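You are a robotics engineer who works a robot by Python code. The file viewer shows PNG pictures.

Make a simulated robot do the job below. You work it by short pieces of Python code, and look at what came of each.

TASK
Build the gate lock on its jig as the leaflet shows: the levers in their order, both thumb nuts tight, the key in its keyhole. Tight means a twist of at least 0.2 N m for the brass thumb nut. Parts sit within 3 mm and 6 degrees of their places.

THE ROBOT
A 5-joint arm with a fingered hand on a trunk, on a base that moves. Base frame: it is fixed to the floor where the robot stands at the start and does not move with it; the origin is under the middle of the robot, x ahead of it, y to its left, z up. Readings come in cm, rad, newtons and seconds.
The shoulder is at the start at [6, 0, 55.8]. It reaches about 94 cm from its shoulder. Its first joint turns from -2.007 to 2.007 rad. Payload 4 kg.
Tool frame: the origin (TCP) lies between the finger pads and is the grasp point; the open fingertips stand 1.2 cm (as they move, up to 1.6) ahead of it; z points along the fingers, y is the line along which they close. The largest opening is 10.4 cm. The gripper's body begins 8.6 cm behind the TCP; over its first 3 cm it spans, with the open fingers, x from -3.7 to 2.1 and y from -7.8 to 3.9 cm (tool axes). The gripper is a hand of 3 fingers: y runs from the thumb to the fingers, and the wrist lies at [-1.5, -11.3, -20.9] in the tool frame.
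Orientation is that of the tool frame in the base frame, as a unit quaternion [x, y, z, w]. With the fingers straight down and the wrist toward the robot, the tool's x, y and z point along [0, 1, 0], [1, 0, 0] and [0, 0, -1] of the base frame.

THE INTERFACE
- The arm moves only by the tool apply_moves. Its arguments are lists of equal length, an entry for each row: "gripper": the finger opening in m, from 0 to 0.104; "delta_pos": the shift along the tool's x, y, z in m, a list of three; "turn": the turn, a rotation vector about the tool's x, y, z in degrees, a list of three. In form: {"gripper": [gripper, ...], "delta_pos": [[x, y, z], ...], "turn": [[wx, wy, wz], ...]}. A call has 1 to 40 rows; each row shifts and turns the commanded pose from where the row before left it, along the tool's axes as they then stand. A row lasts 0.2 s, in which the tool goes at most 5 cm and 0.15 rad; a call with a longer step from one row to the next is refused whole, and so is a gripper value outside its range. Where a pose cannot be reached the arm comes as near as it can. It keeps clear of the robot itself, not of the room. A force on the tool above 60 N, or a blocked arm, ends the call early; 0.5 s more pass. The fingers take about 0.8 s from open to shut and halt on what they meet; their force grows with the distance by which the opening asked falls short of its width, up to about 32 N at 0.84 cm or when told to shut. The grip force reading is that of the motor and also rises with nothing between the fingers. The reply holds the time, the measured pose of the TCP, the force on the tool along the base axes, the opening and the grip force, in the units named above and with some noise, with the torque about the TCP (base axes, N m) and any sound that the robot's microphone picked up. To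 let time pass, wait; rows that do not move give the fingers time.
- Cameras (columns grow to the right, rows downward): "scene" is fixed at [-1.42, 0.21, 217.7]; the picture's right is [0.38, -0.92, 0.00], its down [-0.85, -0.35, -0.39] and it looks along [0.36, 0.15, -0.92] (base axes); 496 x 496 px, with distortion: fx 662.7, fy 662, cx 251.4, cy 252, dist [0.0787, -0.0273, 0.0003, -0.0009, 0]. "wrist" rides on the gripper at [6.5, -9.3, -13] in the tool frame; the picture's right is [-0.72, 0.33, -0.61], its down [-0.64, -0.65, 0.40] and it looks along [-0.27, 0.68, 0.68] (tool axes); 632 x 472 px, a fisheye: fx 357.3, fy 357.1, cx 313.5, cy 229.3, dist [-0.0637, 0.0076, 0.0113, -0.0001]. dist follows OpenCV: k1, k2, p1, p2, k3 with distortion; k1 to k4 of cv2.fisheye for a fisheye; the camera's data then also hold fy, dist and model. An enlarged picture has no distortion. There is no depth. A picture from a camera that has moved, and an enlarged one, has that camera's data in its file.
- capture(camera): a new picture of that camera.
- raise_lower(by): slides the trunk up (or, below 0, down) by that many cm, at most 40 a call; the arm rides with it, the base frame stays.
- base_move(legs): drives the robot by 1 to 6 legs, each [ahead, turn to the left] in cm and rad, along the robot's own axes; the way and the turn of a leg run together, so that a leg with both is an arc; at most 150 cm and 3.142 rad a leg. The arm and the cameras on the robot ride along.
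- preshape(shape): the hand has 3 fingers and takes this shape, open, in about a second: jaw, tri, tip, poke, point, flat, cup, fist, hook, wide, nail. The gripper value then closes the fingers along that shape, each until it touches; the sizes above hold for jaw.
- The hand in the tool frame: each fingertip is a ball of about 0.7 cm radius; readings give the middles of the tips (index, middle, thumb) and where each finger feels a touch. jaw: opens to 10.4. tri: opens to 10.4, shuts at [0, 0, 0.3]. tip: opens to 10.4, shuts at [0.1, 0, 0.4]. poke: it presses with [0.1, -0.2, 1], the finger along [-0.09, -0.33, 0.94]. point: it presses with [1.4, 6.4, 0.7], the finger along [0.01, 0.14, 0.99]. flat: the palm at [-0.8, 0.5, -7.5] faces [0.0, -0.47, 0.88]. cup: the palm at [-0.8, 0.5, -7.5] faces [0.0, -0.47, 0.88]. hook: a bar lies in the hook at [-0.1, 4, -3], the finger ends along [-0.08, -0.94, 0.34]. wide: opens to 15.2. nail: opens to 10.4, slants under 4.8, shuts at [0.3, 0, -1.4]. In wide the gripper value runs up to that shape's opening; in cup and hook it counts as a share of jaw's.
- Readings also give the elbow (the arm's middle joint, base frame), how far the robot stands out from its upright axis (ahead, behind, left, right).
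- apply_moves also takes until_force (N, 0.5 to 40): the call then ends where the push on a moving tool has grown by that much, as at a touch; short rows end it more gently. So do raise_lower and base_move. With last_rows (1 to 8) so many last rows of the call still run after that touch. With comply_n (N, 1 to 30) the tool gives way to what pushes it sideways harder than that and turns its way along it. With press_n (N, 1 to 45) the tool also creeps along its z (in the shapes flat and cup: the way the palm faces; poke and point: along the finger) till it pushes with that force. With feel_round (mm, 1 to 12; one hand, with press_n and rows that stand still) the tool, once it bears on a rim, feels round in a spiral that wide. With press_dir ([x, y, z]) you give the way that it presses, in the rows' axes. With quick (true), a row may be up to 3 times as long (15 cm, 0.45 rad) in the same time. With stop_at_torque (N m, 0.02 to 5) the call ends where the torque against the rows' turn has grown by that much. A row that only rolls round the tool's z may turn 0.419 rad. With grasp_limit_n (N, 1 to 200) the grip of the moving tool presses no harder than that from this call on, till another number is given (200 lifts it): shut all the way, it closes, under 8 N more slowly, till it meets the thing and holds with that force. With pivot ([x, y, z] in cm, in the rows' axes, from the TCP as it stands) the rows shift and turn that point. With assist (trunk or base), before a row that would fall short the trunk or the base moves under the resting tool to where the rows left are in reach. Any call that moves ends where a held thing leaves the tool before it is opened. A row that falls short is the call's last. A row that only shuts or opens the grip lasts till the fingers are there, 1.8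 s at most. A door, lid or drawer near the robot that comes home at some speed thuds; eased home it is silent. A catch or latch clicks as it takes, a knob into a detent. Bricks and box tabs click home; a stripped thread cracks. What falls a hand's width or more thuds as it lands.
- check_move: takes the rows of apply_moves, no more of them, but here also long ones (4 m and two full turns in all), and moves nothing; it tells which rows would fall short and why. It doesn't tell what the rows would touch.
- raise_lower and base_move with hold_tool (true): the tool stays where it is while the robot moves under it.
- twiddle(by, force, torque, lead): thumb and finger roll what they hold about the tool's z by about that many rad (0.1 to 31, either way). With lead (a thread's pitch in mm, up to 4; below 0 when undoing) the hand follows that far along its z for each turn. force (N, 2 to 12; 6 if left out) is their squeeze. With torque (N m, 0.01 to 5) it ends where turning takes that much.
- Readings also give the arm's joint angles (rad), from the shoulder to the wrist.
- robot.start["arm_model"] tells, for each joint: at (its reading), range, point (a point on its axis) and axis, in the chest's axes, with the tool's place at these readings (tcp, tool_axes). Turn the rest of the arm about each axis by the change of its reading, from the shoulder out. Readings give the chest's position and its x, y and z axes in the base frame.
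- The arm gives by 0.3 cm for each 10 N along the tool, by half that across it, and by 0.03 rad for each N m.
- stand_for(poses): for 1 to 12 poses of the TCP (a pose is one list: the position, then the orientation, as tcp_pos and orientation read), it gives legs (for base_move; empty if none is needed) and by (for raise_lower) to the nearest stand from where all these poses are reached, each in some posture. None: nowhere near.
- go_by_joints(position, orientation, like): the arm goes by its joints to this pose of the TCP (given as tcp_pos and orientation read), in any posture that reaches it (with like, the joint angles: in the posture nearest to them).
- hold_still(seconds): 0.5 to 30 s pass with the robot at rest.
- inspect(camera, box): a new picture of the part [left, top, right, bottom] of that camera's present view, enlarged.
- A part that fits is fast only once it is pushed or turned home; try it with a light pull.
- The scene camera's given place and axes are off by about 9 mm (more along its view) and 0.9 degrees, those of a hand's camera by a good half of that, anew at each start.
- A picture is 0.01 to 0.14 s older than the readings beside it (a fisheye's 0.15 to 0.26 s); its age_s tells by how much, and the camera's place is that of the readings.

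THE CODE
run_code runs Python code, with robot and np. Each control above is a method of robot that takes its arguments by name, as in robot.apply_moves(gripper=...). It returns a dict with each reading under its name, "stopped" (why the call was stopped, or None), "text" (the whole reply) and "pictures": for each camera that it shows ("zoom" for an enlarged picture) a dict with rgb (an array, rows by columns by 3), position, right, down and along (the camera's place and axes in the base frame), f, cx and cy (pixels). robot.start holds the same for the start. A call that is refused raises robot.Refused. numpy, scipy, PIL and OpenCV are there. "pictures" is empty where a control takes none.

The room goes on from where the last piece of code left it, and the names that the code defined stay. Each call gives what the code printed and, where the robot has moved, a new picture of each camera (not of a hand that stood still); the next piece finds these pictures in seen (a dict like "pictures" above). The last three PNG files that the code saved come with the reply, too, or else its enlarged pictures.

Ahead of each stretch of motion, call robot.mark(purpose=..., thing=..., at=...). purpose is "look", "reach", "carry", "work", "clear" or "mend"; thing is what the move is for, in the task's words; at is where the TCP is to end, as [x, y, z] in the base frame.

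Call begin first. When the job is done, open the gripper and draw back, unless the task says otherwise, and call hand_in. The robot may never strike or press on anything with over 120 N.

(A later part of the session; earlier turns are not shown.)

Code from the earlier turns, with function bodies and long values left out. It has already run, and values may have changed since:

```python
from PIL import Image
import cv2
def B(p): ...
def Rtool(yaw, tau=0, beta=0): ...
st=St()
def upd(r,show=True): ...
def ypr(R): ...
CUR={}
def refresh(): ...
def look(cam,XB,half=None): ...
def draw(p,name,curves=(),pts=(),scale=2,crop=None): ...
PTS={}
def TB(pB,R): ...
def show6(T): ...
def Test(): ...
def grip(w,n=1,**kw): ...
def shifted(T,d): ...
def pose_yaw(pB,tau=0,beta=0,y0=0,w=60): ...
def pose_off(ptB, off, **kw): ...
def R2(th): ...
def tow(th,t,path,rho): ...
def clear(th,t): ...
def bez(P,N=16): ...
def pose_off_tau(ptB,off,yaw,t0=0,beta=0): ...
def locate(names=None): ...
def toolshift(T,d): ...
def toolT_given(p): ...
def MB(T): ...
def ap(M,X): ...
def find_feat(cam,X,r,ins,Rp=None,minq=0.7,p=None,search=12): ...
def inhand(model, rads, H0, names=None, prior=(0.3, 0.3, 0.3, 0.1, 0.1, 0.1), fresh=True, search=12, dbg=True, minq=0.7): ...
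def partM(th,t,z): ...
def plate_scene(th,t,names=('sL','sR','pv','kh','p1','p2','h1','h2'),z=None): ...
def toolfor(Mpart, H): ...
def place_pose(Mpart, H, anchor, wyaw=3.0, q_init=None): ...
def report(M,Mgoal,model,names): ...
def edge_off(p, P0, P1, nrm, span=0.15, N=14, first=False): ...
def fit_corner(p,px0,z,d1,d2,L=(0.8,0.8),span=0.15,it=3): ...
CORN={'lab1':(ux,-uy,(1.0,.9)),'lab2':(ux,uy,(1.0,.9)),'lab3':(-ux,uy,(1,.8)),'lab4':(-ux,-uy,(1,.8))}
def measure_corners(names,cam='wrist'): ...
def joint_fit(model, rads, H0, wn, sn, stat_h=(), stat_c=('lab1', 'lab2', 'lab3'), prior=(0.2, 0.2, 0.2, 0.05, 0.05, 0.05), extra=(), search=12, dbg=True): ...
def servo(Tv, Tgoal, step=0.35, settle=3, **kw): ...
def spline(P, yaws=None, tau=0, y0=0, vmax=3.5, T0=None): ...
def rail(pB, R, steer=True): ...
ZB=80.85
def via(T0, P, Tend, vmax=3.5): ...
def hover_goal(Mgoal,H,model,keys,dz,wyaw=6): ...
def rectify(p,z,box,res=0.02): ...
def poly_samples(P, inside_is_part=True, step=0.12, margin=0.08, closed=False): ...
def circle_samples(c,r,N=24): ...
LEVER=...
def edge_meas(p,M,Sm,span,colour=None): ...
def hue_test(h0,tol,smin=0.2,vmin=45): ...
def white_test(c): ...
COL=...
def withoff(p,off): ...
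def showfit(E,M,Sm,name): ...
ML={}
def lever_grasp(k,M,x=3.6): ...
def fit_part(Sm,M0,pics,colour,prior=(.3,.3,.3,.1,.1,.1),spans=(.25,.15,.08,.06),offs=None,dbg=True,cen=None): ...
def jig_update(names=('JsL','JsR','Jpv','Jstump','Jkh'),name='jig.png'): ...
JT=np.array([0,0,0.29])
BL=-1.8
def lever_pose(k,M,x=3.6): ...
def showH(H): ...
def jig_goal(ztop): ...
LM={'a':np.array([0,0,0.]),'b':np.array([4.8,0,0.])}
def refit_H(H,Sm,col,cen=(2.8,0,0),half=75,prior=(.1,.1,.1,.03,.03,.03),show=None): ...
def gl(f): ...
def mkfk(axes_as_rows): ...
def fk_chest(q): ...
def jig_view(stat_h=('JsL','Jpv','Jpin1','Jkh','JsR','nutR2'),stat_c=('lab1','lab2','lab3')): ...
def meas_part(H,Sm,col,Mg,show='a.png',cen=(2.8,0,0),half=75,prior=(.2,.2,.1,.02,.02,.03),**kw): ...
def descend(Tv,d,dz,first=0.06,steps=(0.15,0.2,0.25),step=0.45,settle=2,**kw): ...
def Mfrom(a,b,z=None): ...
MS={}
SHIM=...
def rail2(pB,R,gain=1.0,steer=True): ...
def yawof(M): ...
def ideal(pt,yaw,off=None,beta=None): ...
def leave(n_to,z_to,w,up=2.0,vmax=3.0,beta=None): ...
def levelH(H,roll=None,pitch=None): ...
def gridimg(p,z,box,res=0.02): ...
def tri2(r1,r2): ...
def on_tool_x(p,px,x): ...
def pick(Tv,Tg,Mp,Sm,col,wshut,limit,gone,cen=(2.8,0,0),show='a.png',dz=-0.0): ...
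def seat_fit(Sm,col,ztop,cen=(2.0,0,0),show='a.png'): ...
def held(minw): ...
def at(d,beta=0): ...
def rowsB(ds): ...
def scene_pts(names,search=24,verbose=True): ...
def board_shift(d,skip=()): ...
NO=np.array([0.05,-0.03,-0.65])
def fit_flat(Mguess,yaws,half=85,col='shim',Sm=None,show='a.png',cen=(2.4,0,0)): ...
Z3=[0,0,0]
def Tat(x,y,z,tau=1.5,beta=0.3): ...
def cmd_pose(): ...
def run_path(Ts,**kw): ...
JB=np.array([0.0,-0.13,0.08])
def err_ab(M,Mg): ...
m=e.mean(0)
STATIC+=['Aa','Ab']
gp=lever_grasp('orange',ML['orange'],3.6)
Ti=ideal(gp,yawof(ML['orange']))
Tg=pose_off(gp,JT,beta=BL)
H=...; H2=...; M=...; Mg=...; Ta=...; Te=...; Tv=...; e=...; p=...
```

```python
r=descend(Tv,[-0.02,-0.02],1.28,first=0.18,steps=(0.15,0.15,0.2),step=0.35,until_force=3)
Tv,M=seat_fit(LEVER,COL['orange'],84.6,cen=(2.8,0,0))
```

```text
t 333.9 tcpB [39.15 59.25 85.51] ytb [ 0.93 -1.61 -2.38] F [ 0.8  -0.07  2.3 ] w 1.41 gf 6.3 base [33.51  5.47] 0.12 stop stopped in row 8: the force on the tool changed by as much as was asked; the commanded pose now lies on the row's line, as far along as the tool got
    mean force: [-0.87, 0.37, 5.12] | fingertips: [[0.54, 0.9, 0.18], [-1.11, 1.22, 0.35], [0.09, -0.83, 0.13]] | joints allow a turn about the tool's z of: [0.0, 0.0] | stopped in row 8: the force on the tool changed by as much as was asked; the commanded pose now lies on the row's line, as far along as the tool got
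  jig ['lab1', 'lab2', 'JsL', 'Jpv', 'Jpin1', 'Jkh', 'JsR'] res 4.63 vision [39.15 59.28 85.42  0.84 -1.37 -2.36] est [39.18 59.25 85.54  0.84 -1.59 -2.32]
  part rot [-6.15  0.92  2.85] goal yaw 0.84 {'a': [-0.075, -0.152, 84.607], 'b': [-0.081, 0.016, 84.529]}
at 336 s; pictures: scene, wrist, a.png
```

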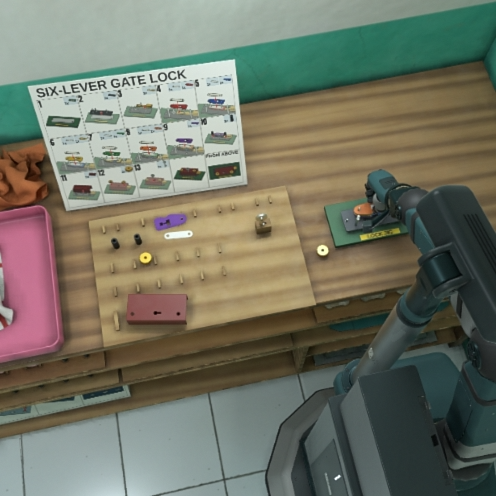

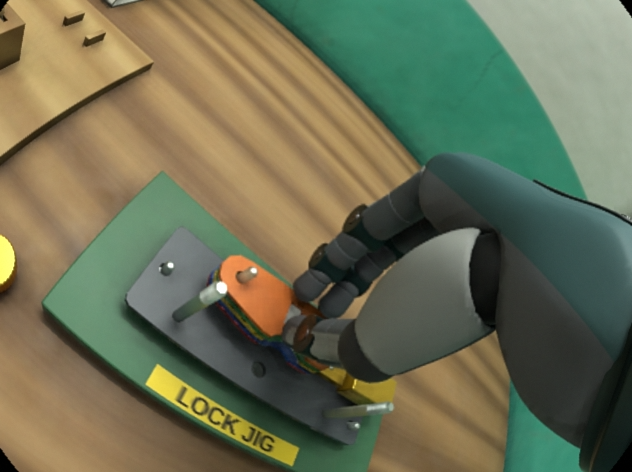

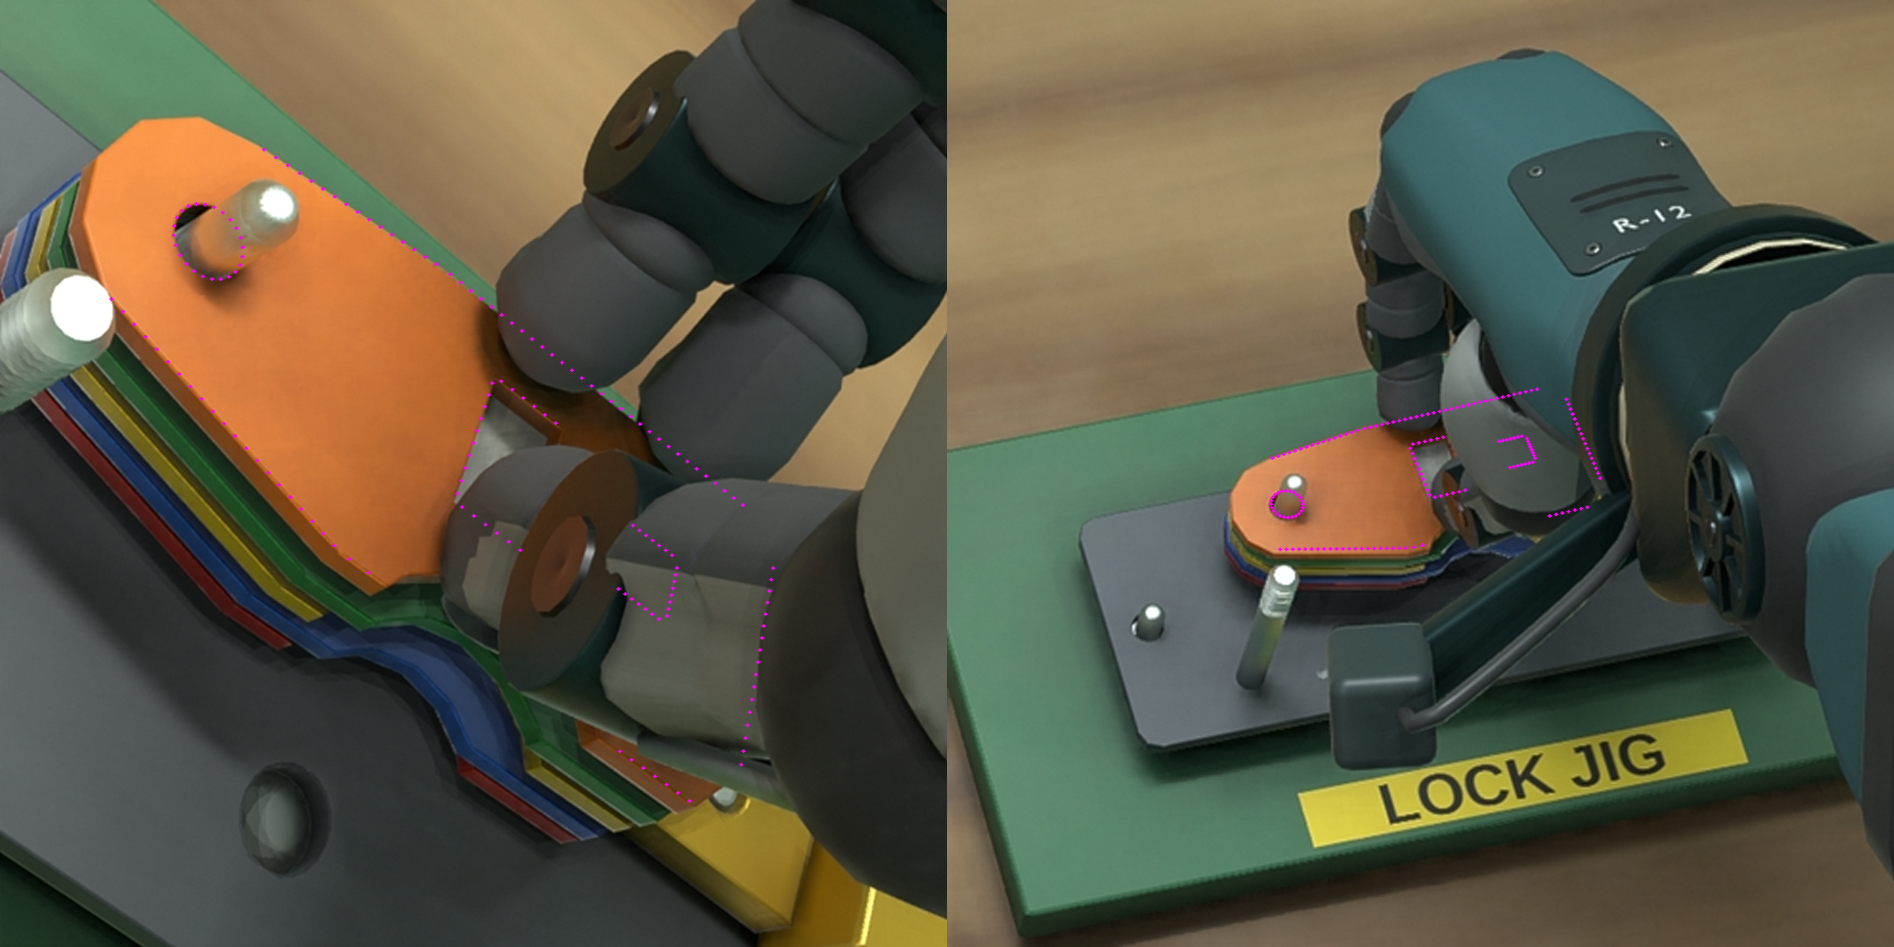

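```python
robot.mark(purpose='clear',thing='orange lever',at=(st.r['tcp_pos']+np.array([0,0,5.])).tolist())
cA=ap(MS['A'],[2.4,0,0]); fin=np.array([-3.7,61.15,ZB]); yA=yawof(MS['A'])
Ti=TB(fin-B(Rtool(yA+1.0,1.0,-0.4)@NO),Rtool(yA+1.0,1.0,-0.4))
r=leave(60.8,90.6,0.016,up=2.5,beta=0)
robot.mark(purpose='reach',thing='shim',at=Ti[:3,3].tolist())
r=rail2(B(Ti[:3,3]),Ti[:3,:3])
jig_update()
Mo=jig_goal(84.43); ps=look('scene',ap(Mo,[2.8,0,0]),42)
M,E=fit_part(LEVER,Mo,[ps],COL['orange'],prior=(.2,.2,.01,.003,.003,.05))
r=upd(robot.preshape(shape='nail'))
IC=np.array([0.56,1.65,-0.65]); touch=cA+[0.65,-0.2,0]
Tg=pose_off(touch,IC,tau=1.0,beta=0.5,y0=-5); print(show6(Tg))
r=run_path(via(Test(),[],shifted(Tg,[0,0,0.9]),vmax=1.7),grip=0.024,settle=2)
Tv,off=locate([k for k in STATIC if k!='Ab'])
```

```text
t 337.6 tcpB [39.15 60.99 90.49] ytb [-1.16 -0.05  0.1 ] F [0.79 0.79 0.5 ] w 1.62 gf 0.0 base [33.49  5.5 ] 0.13 stop None
    fingertips: [[0.6, 1.49, 0.32], [-1.16, 1.5, 0.42], [0.0, -1.63, 0.33]] | joints allow a turn about the tool's z of: [0.0, 0.0]
  rail -44.84 -0.011 (np.float64(-44.84), np.float64(-45.3))
t 340.4 tcpB [-5.46 60.93 90.46] ytb [-1.57 -0.05  0.1 ] F [-0.05  0.28  0.5 ] w 1.65 gf 0.0 base [-11.81   5.42] -0.37 stop None
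    fingertips: [[0.6, 1.49, 0.32], [-1.16, 1.5, 0.42], [0.0, -1.63, 0.33]]
   JsL [34.6  56.33 86.93] moved [-0.01 -0.06]
   JsR [44.22 56.42 86.93] moved [-0.01 -0.01]
   Jpv [35.76 58.95 85.38] moved [-0.01 -0.05]
   Jstump [40.52 59.05 85.4 ] moved [-0.03 -0.03]
   Jkh [39.4  56.57 82.32] moved [-0.01 -0.04]
  edges [150] of 162 inl 0.91 med 0.24 pos [35.74 58.95 84.43] rot [-0.01  0.02  2.03]
t 341.3 tcpB [-5.51 60.93 90.46] ytb [-1.57 -0.05  0.1 ] F [ 0.12  0.89 -0.9 ] w 9.84 gf 0.2 base [-11.79   5.42] -0.34 stop None
    fingertips: [[0.12, 5.58, 0.33], [-0.92, -0.58, -4.21], [0.03, -5.78, 0.19]]
[-3.9  60.72 80.35 -4.98  1.    0.5 ]
t 343.4 tcpB [-4.06 60.63 81.21] ytb [-5.    0.99  0.58] F [-0.11  0.2   0.1 ] w 2.37 gf 0.0 base [-11.79   5.42] -0.35 stop None
    mean force: [-0.07, 0.11, -0.21] | fingertips: [[0.28, 1.73, -1.38], [-0.87, -0.38, -4.84], [0.2, -2.0, -1.48]] | joints allow a turn about the tool's z of: [0.0, 0.0]
  loc 4 res 1.95 vision [-4.03 60.68 81.26 -4.87  1.06  0.43] est [-3.95 60.69 81.21 -5.03  1.02  0.6 ]
at 343 s; pictures: scene, wrist, jig.png
```

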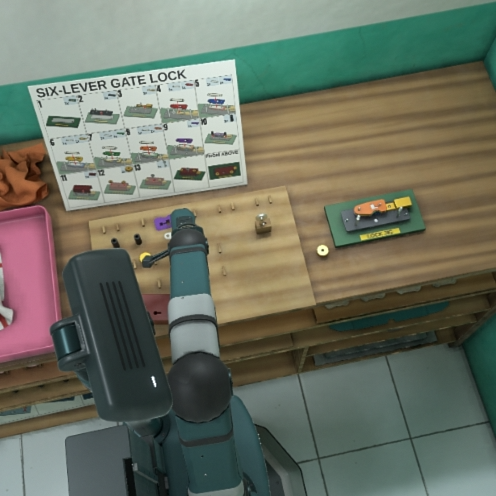

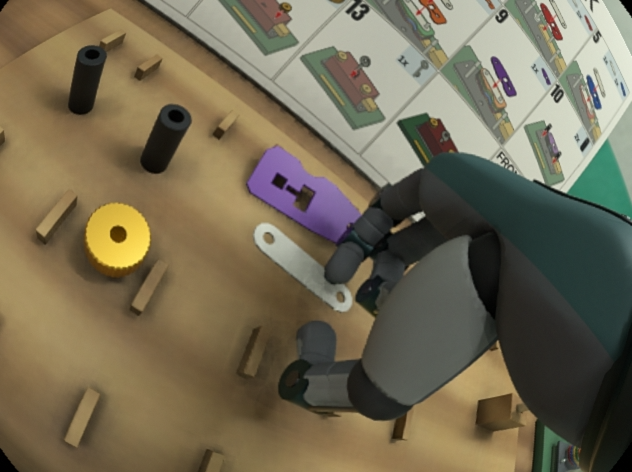

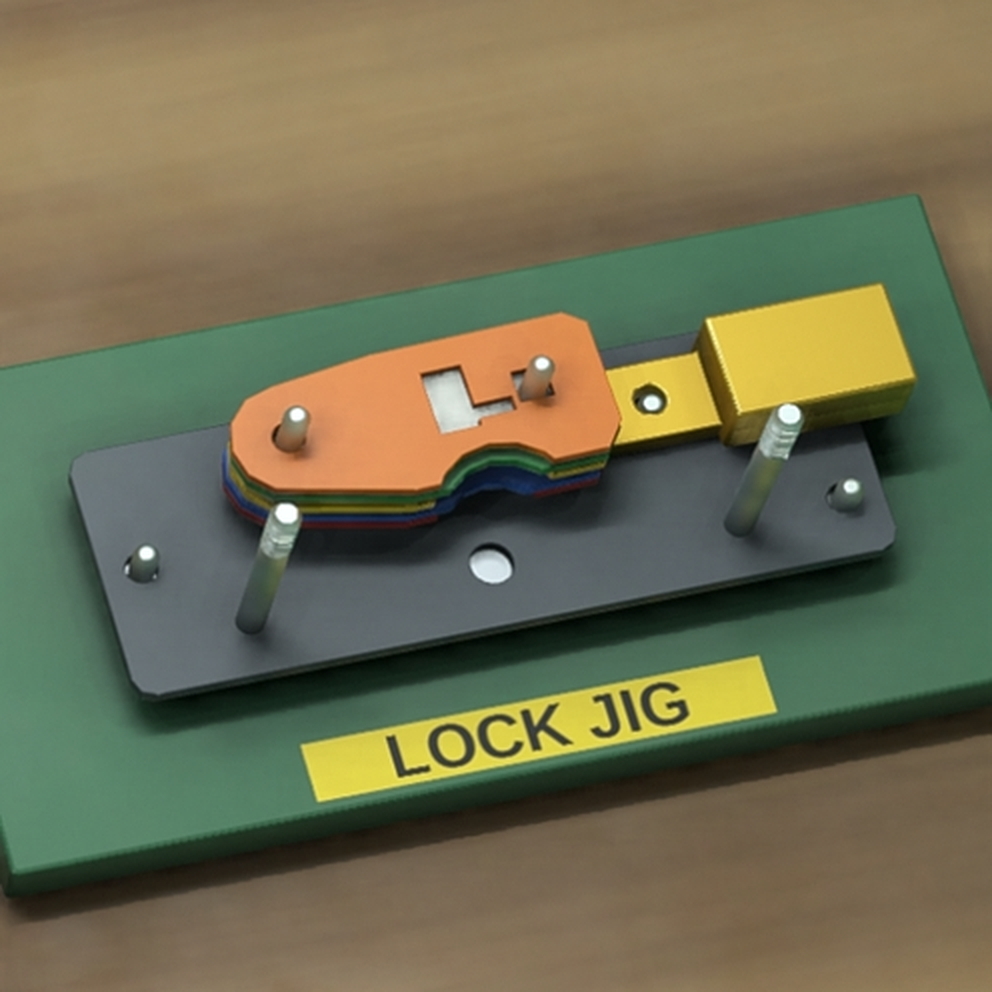

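```python
robot.mark(purpose='work',thing='shim',at=shifted(Tg,[1.25,-1.47,0])[:3,3].tolist())
d=B(Tg[:3,3])-B(Tv[:3,3])
r=descend(Tv,d[:2],-d[2]+0.15,first=0.4,steps=(0.3,),step=0.2,settle=0,until_force=2.5)
Ta=Test(); p0=B(Ta[:3,3]); y=ypr(Ta[:3,:3])
def P_(d,tau=1.0,beta=0.5): return pose_yaw(p0+np.array(d),tau=tau,beta=beta,y0=-5)
dd=np.array([1.25,-1.47,0])
r=run_path([Ta,P_(dd*0.15+[0,0,-0.03]),P_(dd*0.45+[0,0,-0.04]),P_(dd*0.78+[0,0,-0.04]),P_(dd+[0,0,-0.04]),P_(dd+[0,0,0.45]),P_(dd+[0,0.1,0.75])],check=False,settle=2)
for k in ('Aa','Ab'): STATIC.remove(k)
Mx=MS['A'].copy(); Mx[:3,3]+=dd
M,H=fit_flat(Mx,[0,-4,4]); print(ap(M,[2.4,0,0]))
```

```text
t 345.1 tcpB [-3.84 60.92 80.27] ytb [-5.    0.99  0.58] F [-0.58  0.4   1.3 ] w 2.42 gf 0.1 base [-11.8    5.41] -0.35 stop stopped in row 4: the force on the tool changed by as much as was asked; the commanded pose now lies on the row's line, as far along as the tool got
    fingertips: [[0.22, 1.88, -1.41], [-0.92, -0.39, -4.7], [0.2, -2.0, -1.48]] | touch: [[0.59, 1.53, -0.79], -, -] | joints allow a turn about the tool's z of: [0.0, 0.0] | stopped in row 4: the force on the tool changed by as much as was asked; the commanded pose now lies on the row's line, as far along as the tool got
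t 346.7 tcpB [-2.55 59.44 81.03] ytb [-6.44  1.    0.33] F [0.33 0.13 0.5 ] w 2.42 gf 0.1 base [-11.79   5.42] -0.35 stop None
    mean force: [0.05, 0.34, 0.06] | fingertips: [[0.22, 1.88, -1.41], [-0.92, -0.39, -4.7], [0.2, -2.0, -1.48]] | joints allow a turn about the tool's z of: [0.0, 0.0]
  inl 116 yaw -5.797574291075409 centre in tool [1.32 1.6  0.07]
  H [3.72 1.58 0.1 ] [ 0.41 -0.82  0.57]
[-3.64 61.15 80.99]
at 347 s; pictures: scene, wrist, a.png
```

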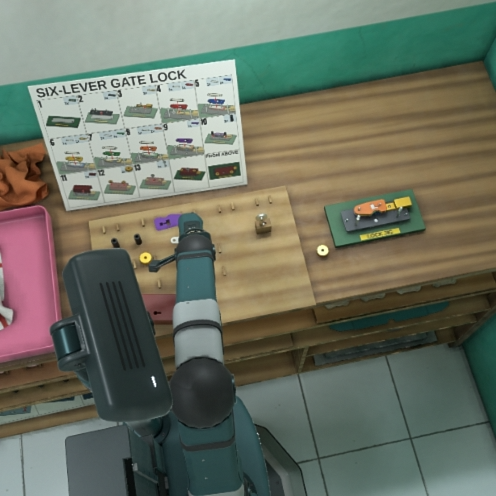

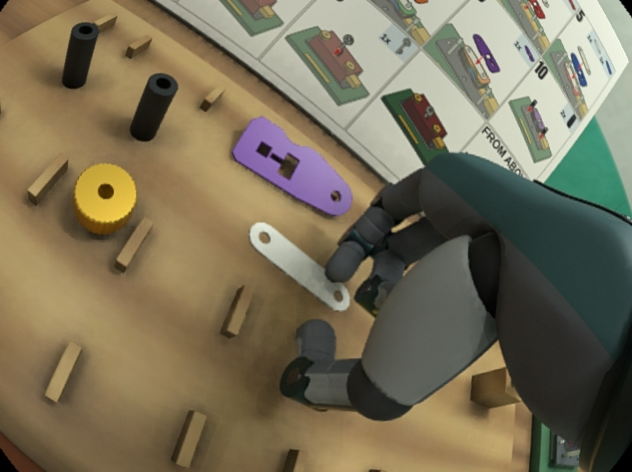

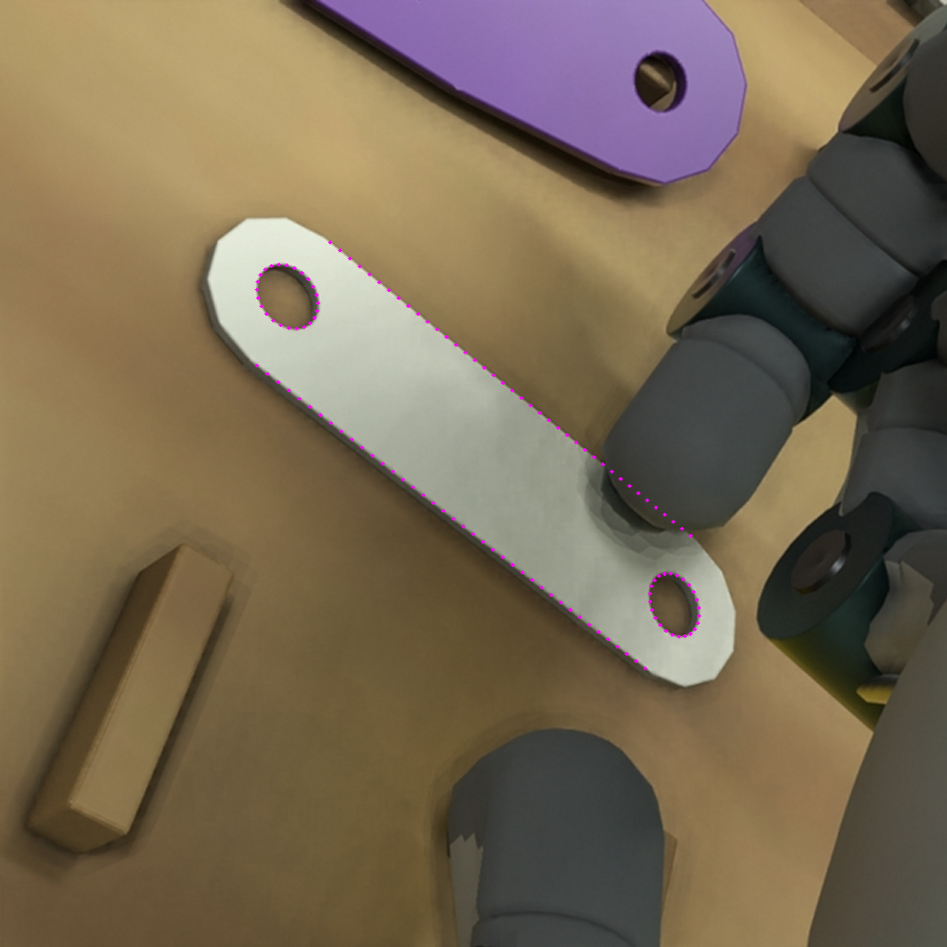

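```python
NO=np.array([0.0,-0.03,-0.68])
gp=ap(M,[2.4,0,0]); gp[2]=ZB
Tv=toolT_given(CUR['wrist']); Tg=pose_off(gp,NO,tau=1.0,beta=-0.5,y0=-5); print(show6(Tg))
robot.mark(purpose='reach',thing='shim',at=Tg[:3,3].tolist())
d=B(Tg[:3,3])-B(Tv[:3,3]); Ta=Test(); p0=B(Ta[:3,3]); zt=80.33-p0[2]
r=run_path([Ta,P_(d*[.35,.35,0],beta=0.1),P_(d*[.8,.8,0]+[0,0,-0.05],beta=-0.3),P_(d*[1,1,0]+[0,0,zt*0.5],beta=-0.5),P_(d*[1,1,0]+[0,0,zt],beta=-0.5)],check=False,grip=0.023)
r=upd(robot.apply_moves(gripper=[0.023,0.02,0.017,0.017],delta_pos=[Z3]*4,turn=[Z3]*4,press_n=4.5,grasp_limit_n=5)); st.grip=0.017
if sum(t is not None for t in r['touch'])==2:
    r=upd(robot.apply_moves(gripper=[0.0]*3,delta_pos=[Z3]*3,turn=[Z3]*3,press_n=3.5,grasp_limit_n=5)); st.grip=0.0
M,H=fit_flat(M,[0,4])
```

```text
[-3.65 61.18 80.17 -5.18  1.   -0.5 ]
t 348.0 tcpB [-3.57 61.3  80.45] ytb [-5.27  1.16 -0.38] F [ 0.44 -0.06 -0.3 ] w 2.38 gf 0.0 base [-11.79   5.42] -0.34 stop None
    fingertips: [[0.22, 1.88, -1.41], [-0.92, -0.39, -4.7], [0.2, -2.0, -1.48]] | joints allow a turn about the tool's z of: [0.0, 0.0]
t 349.9 tcpB [-3.67 61.19 80.14] ytb [-5.37  1.12 -0.54] F [0.68 1.35 5.2 ] w 1.48 gf 1.1 base [-11.8    5.39] -0.35 stop None
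    mean force: [0.28, 0.02, 2.76] | fingertips: [[0.32, 1.45, -1.42], [-0.87, -0.38, -5.44], [0.32, -1.4, -1.6]] | touch: [[0.52, 1.6, -0.81], -, [0.04, -1.29, -0.84]] | joints allow a turn about the tool's z of: [0.0, 0.0]
t 350.8 tcpB [-3.69 61.27 80.14] ytb [-5.37  1.12 -0.54] F [ 0.36 -0.    3.  ] w 1.3 gf 4.7 base [-11.8   5.4] -0.34 stop None
    mean force: [0.17, -0.57, 4.37] | fingertips: [[0.31, 1.36, -1.36], [-0.88, -0.26, -5.54], [0.24, -1.38, -1.55]] | touch: [[0.07, 1.06, -0.84], -, [-0.11, -0.95, -0.8]] | joints allow a turn about the tool's z of: [0.0, 0.0]
  inl 110 yaw -5.621808274975651 centre in tool [ 0.02 -0.03 -0.9 ]
  H [ 2.42 -0.02 -0.86] [-0.58 -0.93 -0.37]
at 351 s; pictures: scene, wrist, a.png
```

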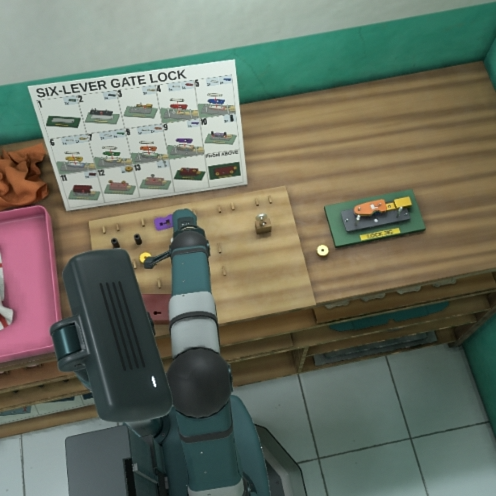

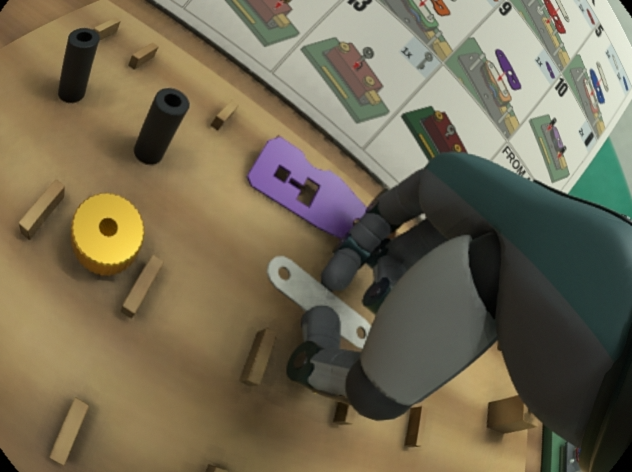

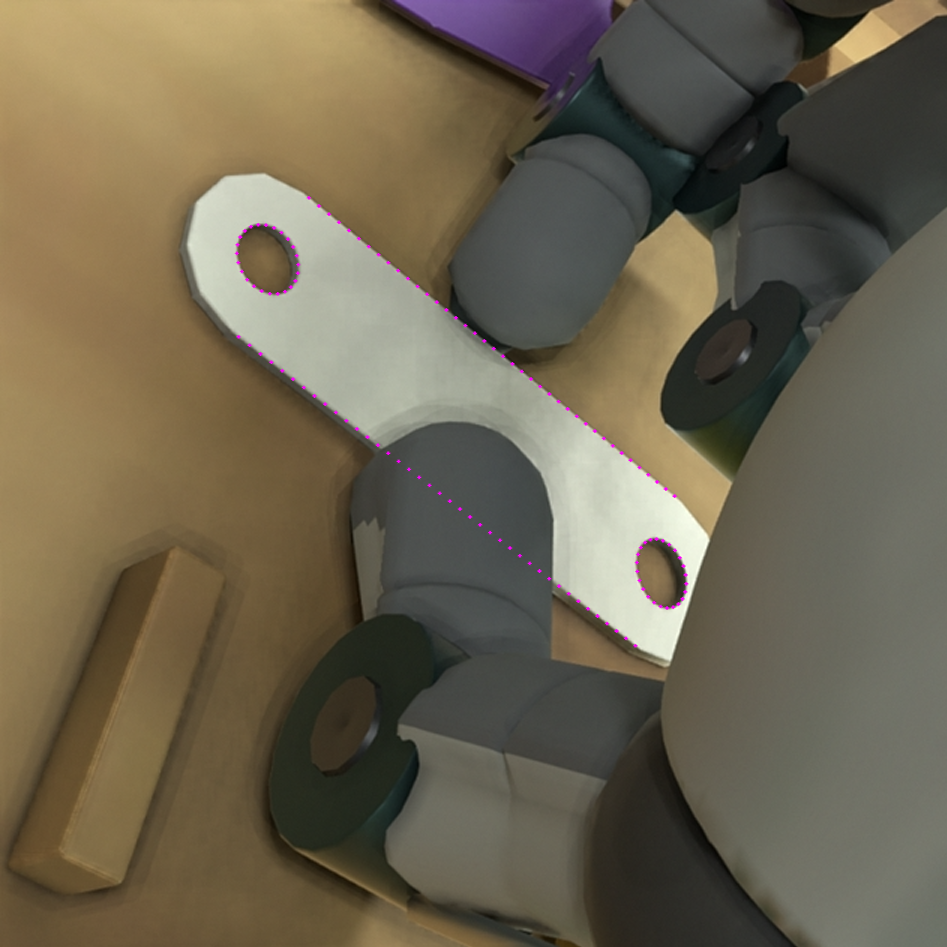

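```python
Mg=jig_goal(85.40+0.13); Td=toolfor(Mg,H)
robot.mark(purpose='carry',thing='shim',at=Td[:3,3].tolist())
Ta=Test(); p0=B(Ta[:3,3])
Ts=[Ta]+[P_(d,tau=t,beta=-0.4) for d,t in (([0,0,0.35],1),([0,0,1.0],1),([0,-0.05,1.8],1),([0,-0.3,3.3],1),([0,-0.8,5.2],1),([0,-1.4,7.0],1),([0,-1.9,8.4],1),([0,-2.1,9.1],1))]
r=run_path(Ts)
H=refit_H(H,SHIM,COL['shim'],cen=(2.2,0,0),half=80,prior=(.15,.15,.05,.04,.08,.08),show='b.png')
if st.fitq[0]>60:
    Td=toolfor(Mg,levelH(H,roll=0))
    r=rail2(B(Td[:3,3]),Td[:3,:3])
    H=refit_H(H,SHIM,COL['shim'],cen=(2.2,0,0),half=80,prior=(.1,.1,.05,.03,.05,.05),show='b.png')
    if st.fitq[0]>60:
        Th=shifted(hover_goal(Mg,levelH(H,roll=0),LM,['a','b'],0.25),JB+[0,-0.05,0.05]); print(show6(Th))
        r=run_path(via(Test(),[],Th,vmax=1.6),settle=3)
        Tv,M,H2=meas_part(H,SHIM,COL['shim'],Mg,cen=(2.2,0,0),half=80,prior=(.2,.2,.1,.03,.03,.03))
```

```text
t 352.9 tcpB [-3.65 59.14 89.04] ytb [-5.47  0.96 -0.5 ] F [0.97 0.18 0.3 ] w 1.22 gf 4.9 base [-11.8    5.42] -0.35 stop None
    fingertips: [[0.31, 1.36, -1.36], [-0.9, -0.23, -5.7], [0.24, -1.38, -1.55]] | touch: [[-0.1, 0.84, -0.77], -, [-0.23, -0.75, -0.81]] | joints allow a turn about the tool's z of: [0.0, 0.0]
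  edges [109] of 128 inl 0.87 med 0.34 pos [-5.96 59.29 90.01] rot [-1.78 -0.07 -4.62]
  H [ 2.42 -0.08 -0.85] [-2.22 -1.04  0.6 ]
  rail 47.4 0.013 (np.float64(47.4), np.float64(48.01))
t 355.6 tcpB [43.22 59.47 89.1 ] ytb [-4.29  1.05 -0.45] F [-0.28 -0.05  0.3 ] w 1.22 gf 5.0 base [36.21  5.8 ] 0.79 stop None
    fingertips: [[0.31, 1.36, -1.36], [-0.9, -0.23, -5.7], [0.24, -1.38, -1.55]] | touch: [[-0.07, 0.8, -0.83], -, [-0.17, -0.7, -0.78]]
  edges [98] of 128 inl 0.9 med 0.25 pos [40.84 59.4  90.06] rot [-0.78  0.36 -2.69]
  H [ 2.44 -0.14 -0.86] [-1.27 -0.78  1.54]
[38.15 58.89 85.07 -0.35  2.17  0.1 ]
t 358.1 tcpB [38.13 58.93 85.06] ytb [-0.29  2.05  0.05] F [-0.72  0.01 -0.2 ] w 1.22 gf 5.4 base [36.01  5.76] 0.73 stop None
    mean force: [-0.18, 0.08, -0.17] | fingertips: [[0.31, 1.36, -1.36], [-0.9, -0.23, -5.7], [0.3, -1.41, -1.54]] | touch: [[-0.12, 0.7, -0.86], -, [-0.09, -0.78, -0.71]] | joints allow a turn about the tool's z of: [0.0, 0.0]
  jig ['lab1', 'lab2', 'JsL', 'Jpin1', 'JsR', 'nutR2'] res 0.58 vision [37.95 58.94 84.97 -0.14  2.14  0.01] est [38.05 58.96 85.07 -0.3   2.04  0.01]
  edges [102, 47] of 128 inl 0.71 med 0.72 pos [35.56 59.   85.75] rot [ 1.74  0.45 -1.42]
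  part rot [ 1.74  0.45 -1.42] goal yaw 1.17 {'a': [-0.174, 0.054, 0.224], 'b': [-0.174, -0.163, 0.186]}
  H [ 2.42  0.05 -0.69] [ 1.79 -1.69 -1.28]
at 358 s; pictures: scene, wrist, b.png, a.png
```

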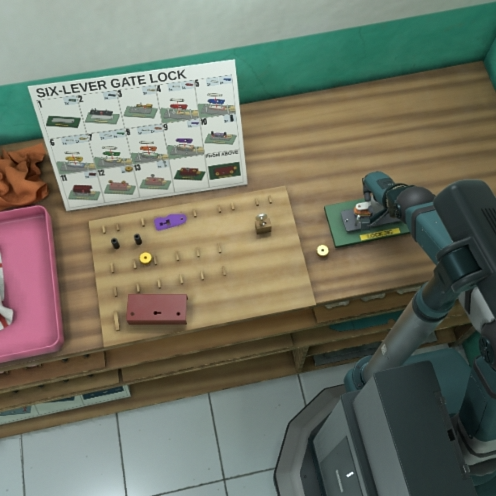

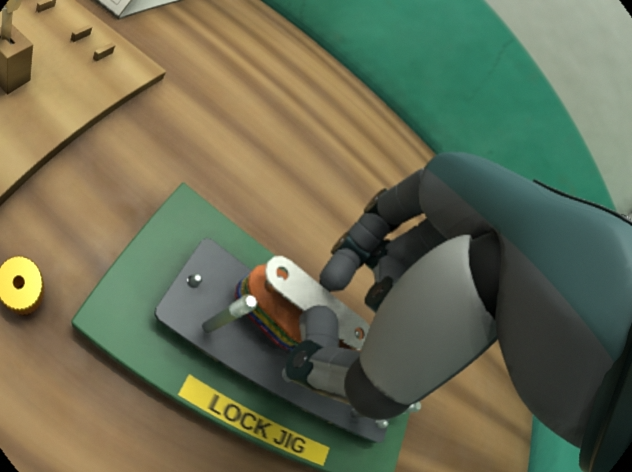

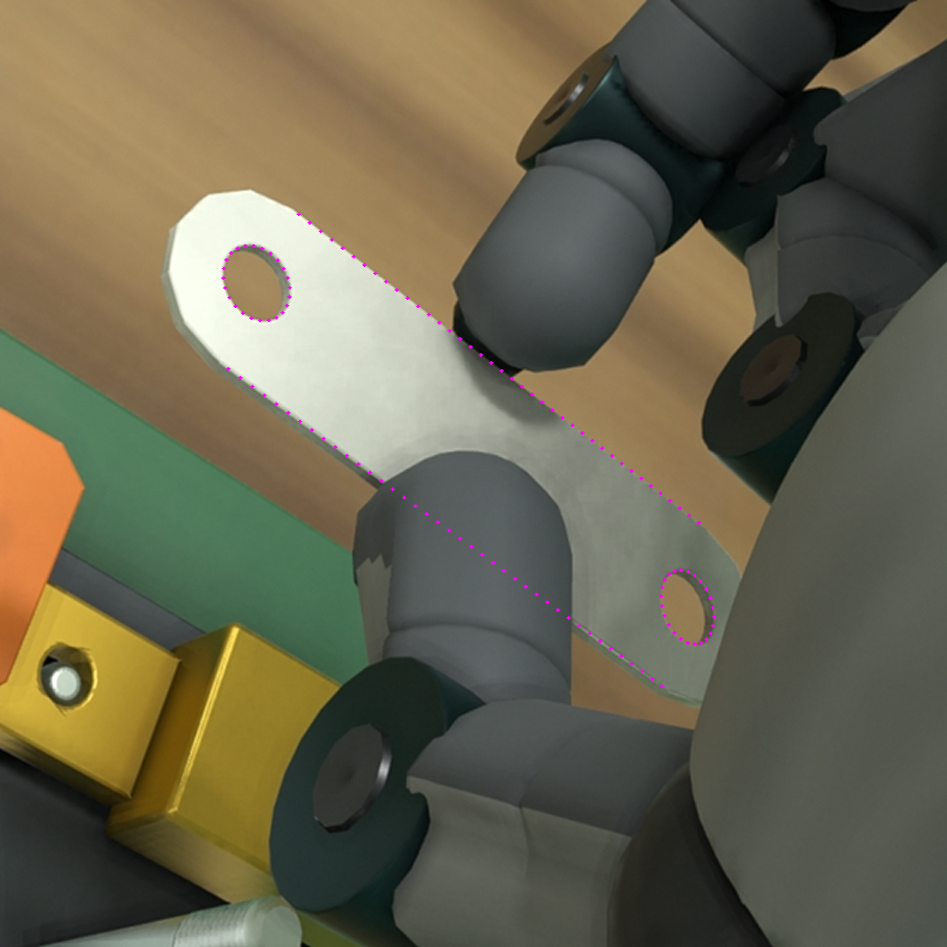

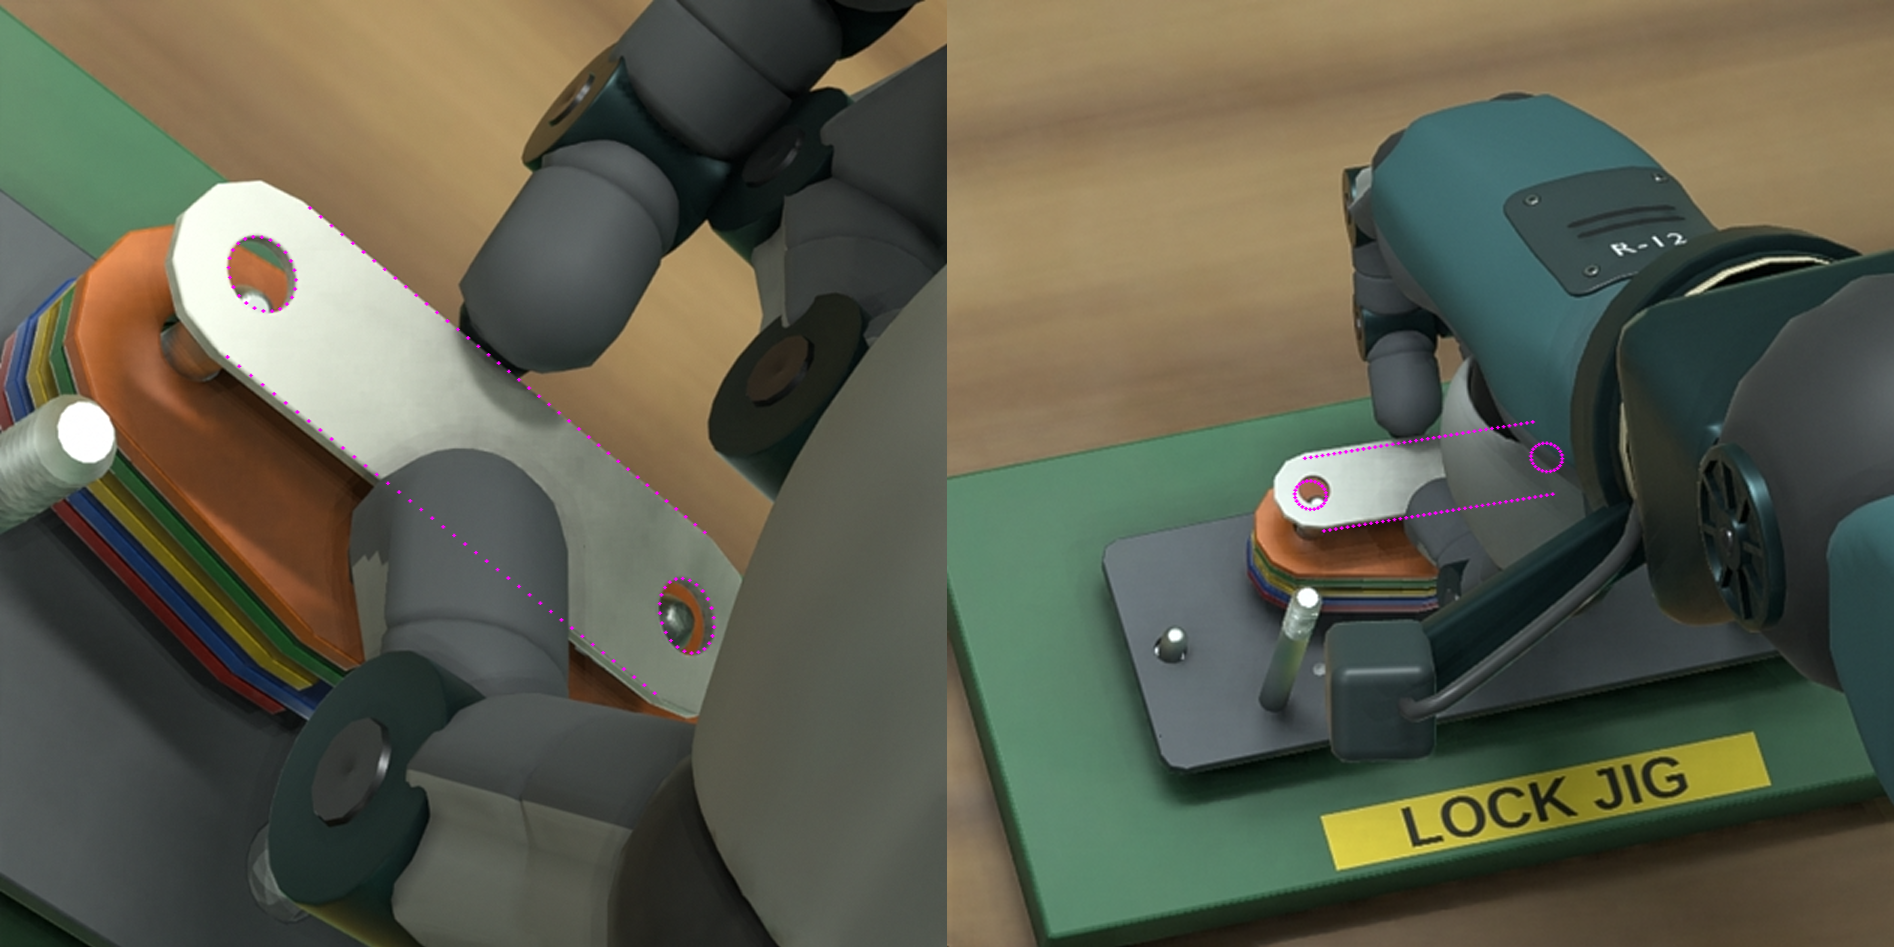

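```python
Tv,M,H2=meas_part(H2,SHIM,COL['shim'],Mg,cen=(2.2,0,0),half=80,prior=(.3,.3,.3,.05,.06,.06))
Tv,M,H2=meas_part(H2,SHIM,COL['shim'],Mg,cen=(2.2,0,0),half=80,prior=(.3,.3,.3,.05,.06,.06))
```

```text
jig ['lab1', 'lab2', 'JsL', 'Jpin1', 'JsR', 'nutR2'] res 0.59 vision [37.95 58.94 84.97 -0.14  2.14  0.01] est [38.05 58.96 85.07 -0.3   2.04  0.01]
  edges [100, 47] of 128 inl 0.85 med 0.49 pos [35.7  59.28 85.36] rot [ 4.54 -2.1  -3.31]
  part rot [ 4.54 -2.1  -3.31] goal yaw 1.17 {'a': [-0.036, 0.328, -0.167], 'b': [-0.046, -0.047, 0.009]}
  H [ 2.27  0.33 -0.31] [ 4.67 -4.24 -3.18]
  jig ['lab1', 'lab2', 'JsL', 'Jpin1', 'JsR', 'nutR2'] res 0.57 vision [37.95 58.94 84.97 -0.14  2.14  0.  ] est [38.05 58.96 85.07 -0.3   2.04  0.01]
  edges [102, 50] of 128 inl 0.86 med 0.46 pos [35.71 59.29 85.35] rot [ 4.82 -2.12 -3.31]
  part rot [ 4.82 -2.12 -3.31] goal yaw 1.17 {'a': [-0.028, 0.337, -0.182], 'b': [-0.038, -0.037, -0.004]}
  H [ 2.26  0.34 -0.29] [ 4.94 -4.26 -3.18]
at 358 s; pictures: a.png
```

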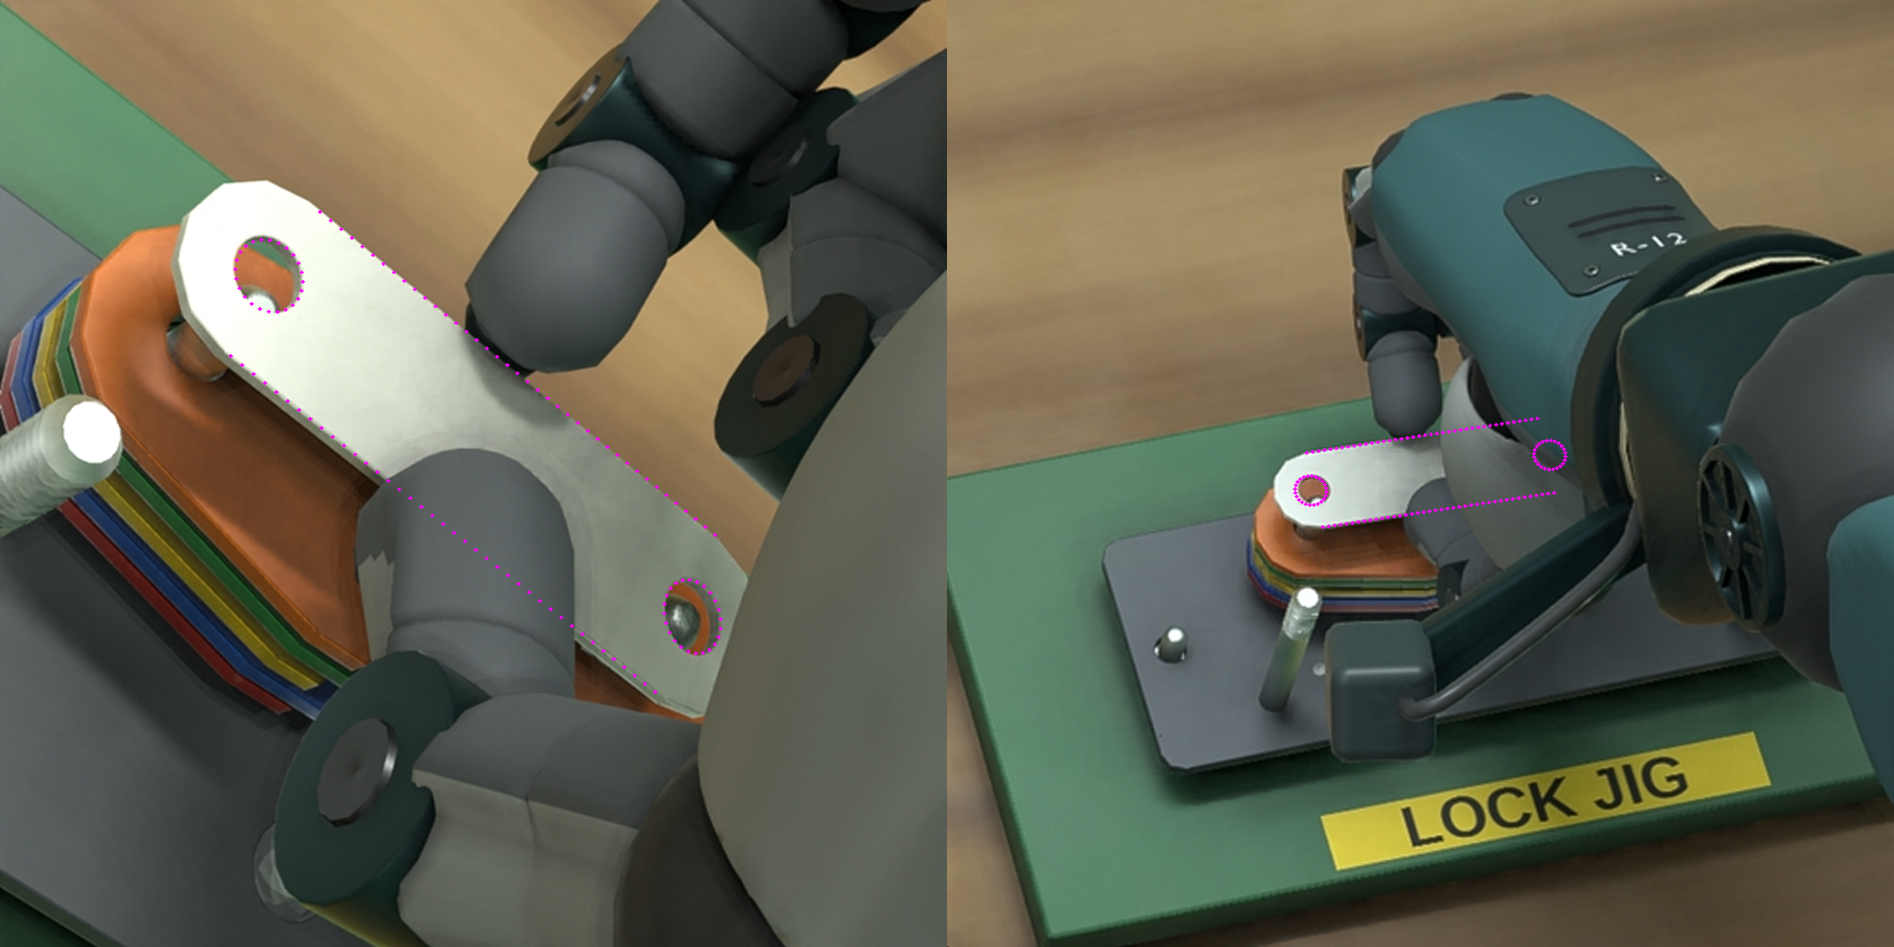

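```python
print(CORN.keys() if isinstance(CORN,dict) else type(CORN))
refresh()
o=scene_pts(['JsL','Jpin1','nutR2'],search=6)
pa=look('wrist',ap(Mg,[0,0,0.1]),22); pb=look('wrist',ap(Mg,[4.8,0,0.1]),22); pc=look('scene',ap(Mg,[0,0,0.1]),14)
Tv,off=jig_view()
def circ(c,r): return [c+r*np.array([np.cos(a),np.sin(a),0]) for a in np.linspace(0,2*np.pi,30)]
ims=[draw(withoff(pa,off),None,[circ(PTS['Jpv'],.14)],scale=1),draw(withoff(pb,off),None,[circ(PTS['Jstump'],.125)],scale=1),cv2.resize(draw(pc,None,[circ(PTS['Jpv'],.14)],scale=1),(632,632))]
Image.fromarray(np.hstack(ims)).save('a.png')
```

```text
dict_keys(['lab1', 'lab2', 'lab3', 'lab4'])
   JsL (array([34.6 , 56.33, 86.93]), array([ 0., -0.]))
   Jpin1 (array([32.91, 57.84, 82.87]), array([0., 0.]))
   nutR2 (array([26.01, 52.22, 81.34]), array([-0.,  0.]))
  jig ['lab1', 'lab2', 'JsL', 'Jpin1', 'JsR', 'nutR2'] res 0.59 vision [37.95 58.94 84.97 -0.14  2.14  0.  ] est [38.05 58.96 85.07 -0.3   2.04  0.01]
at 358 s; pictures: a.png
```

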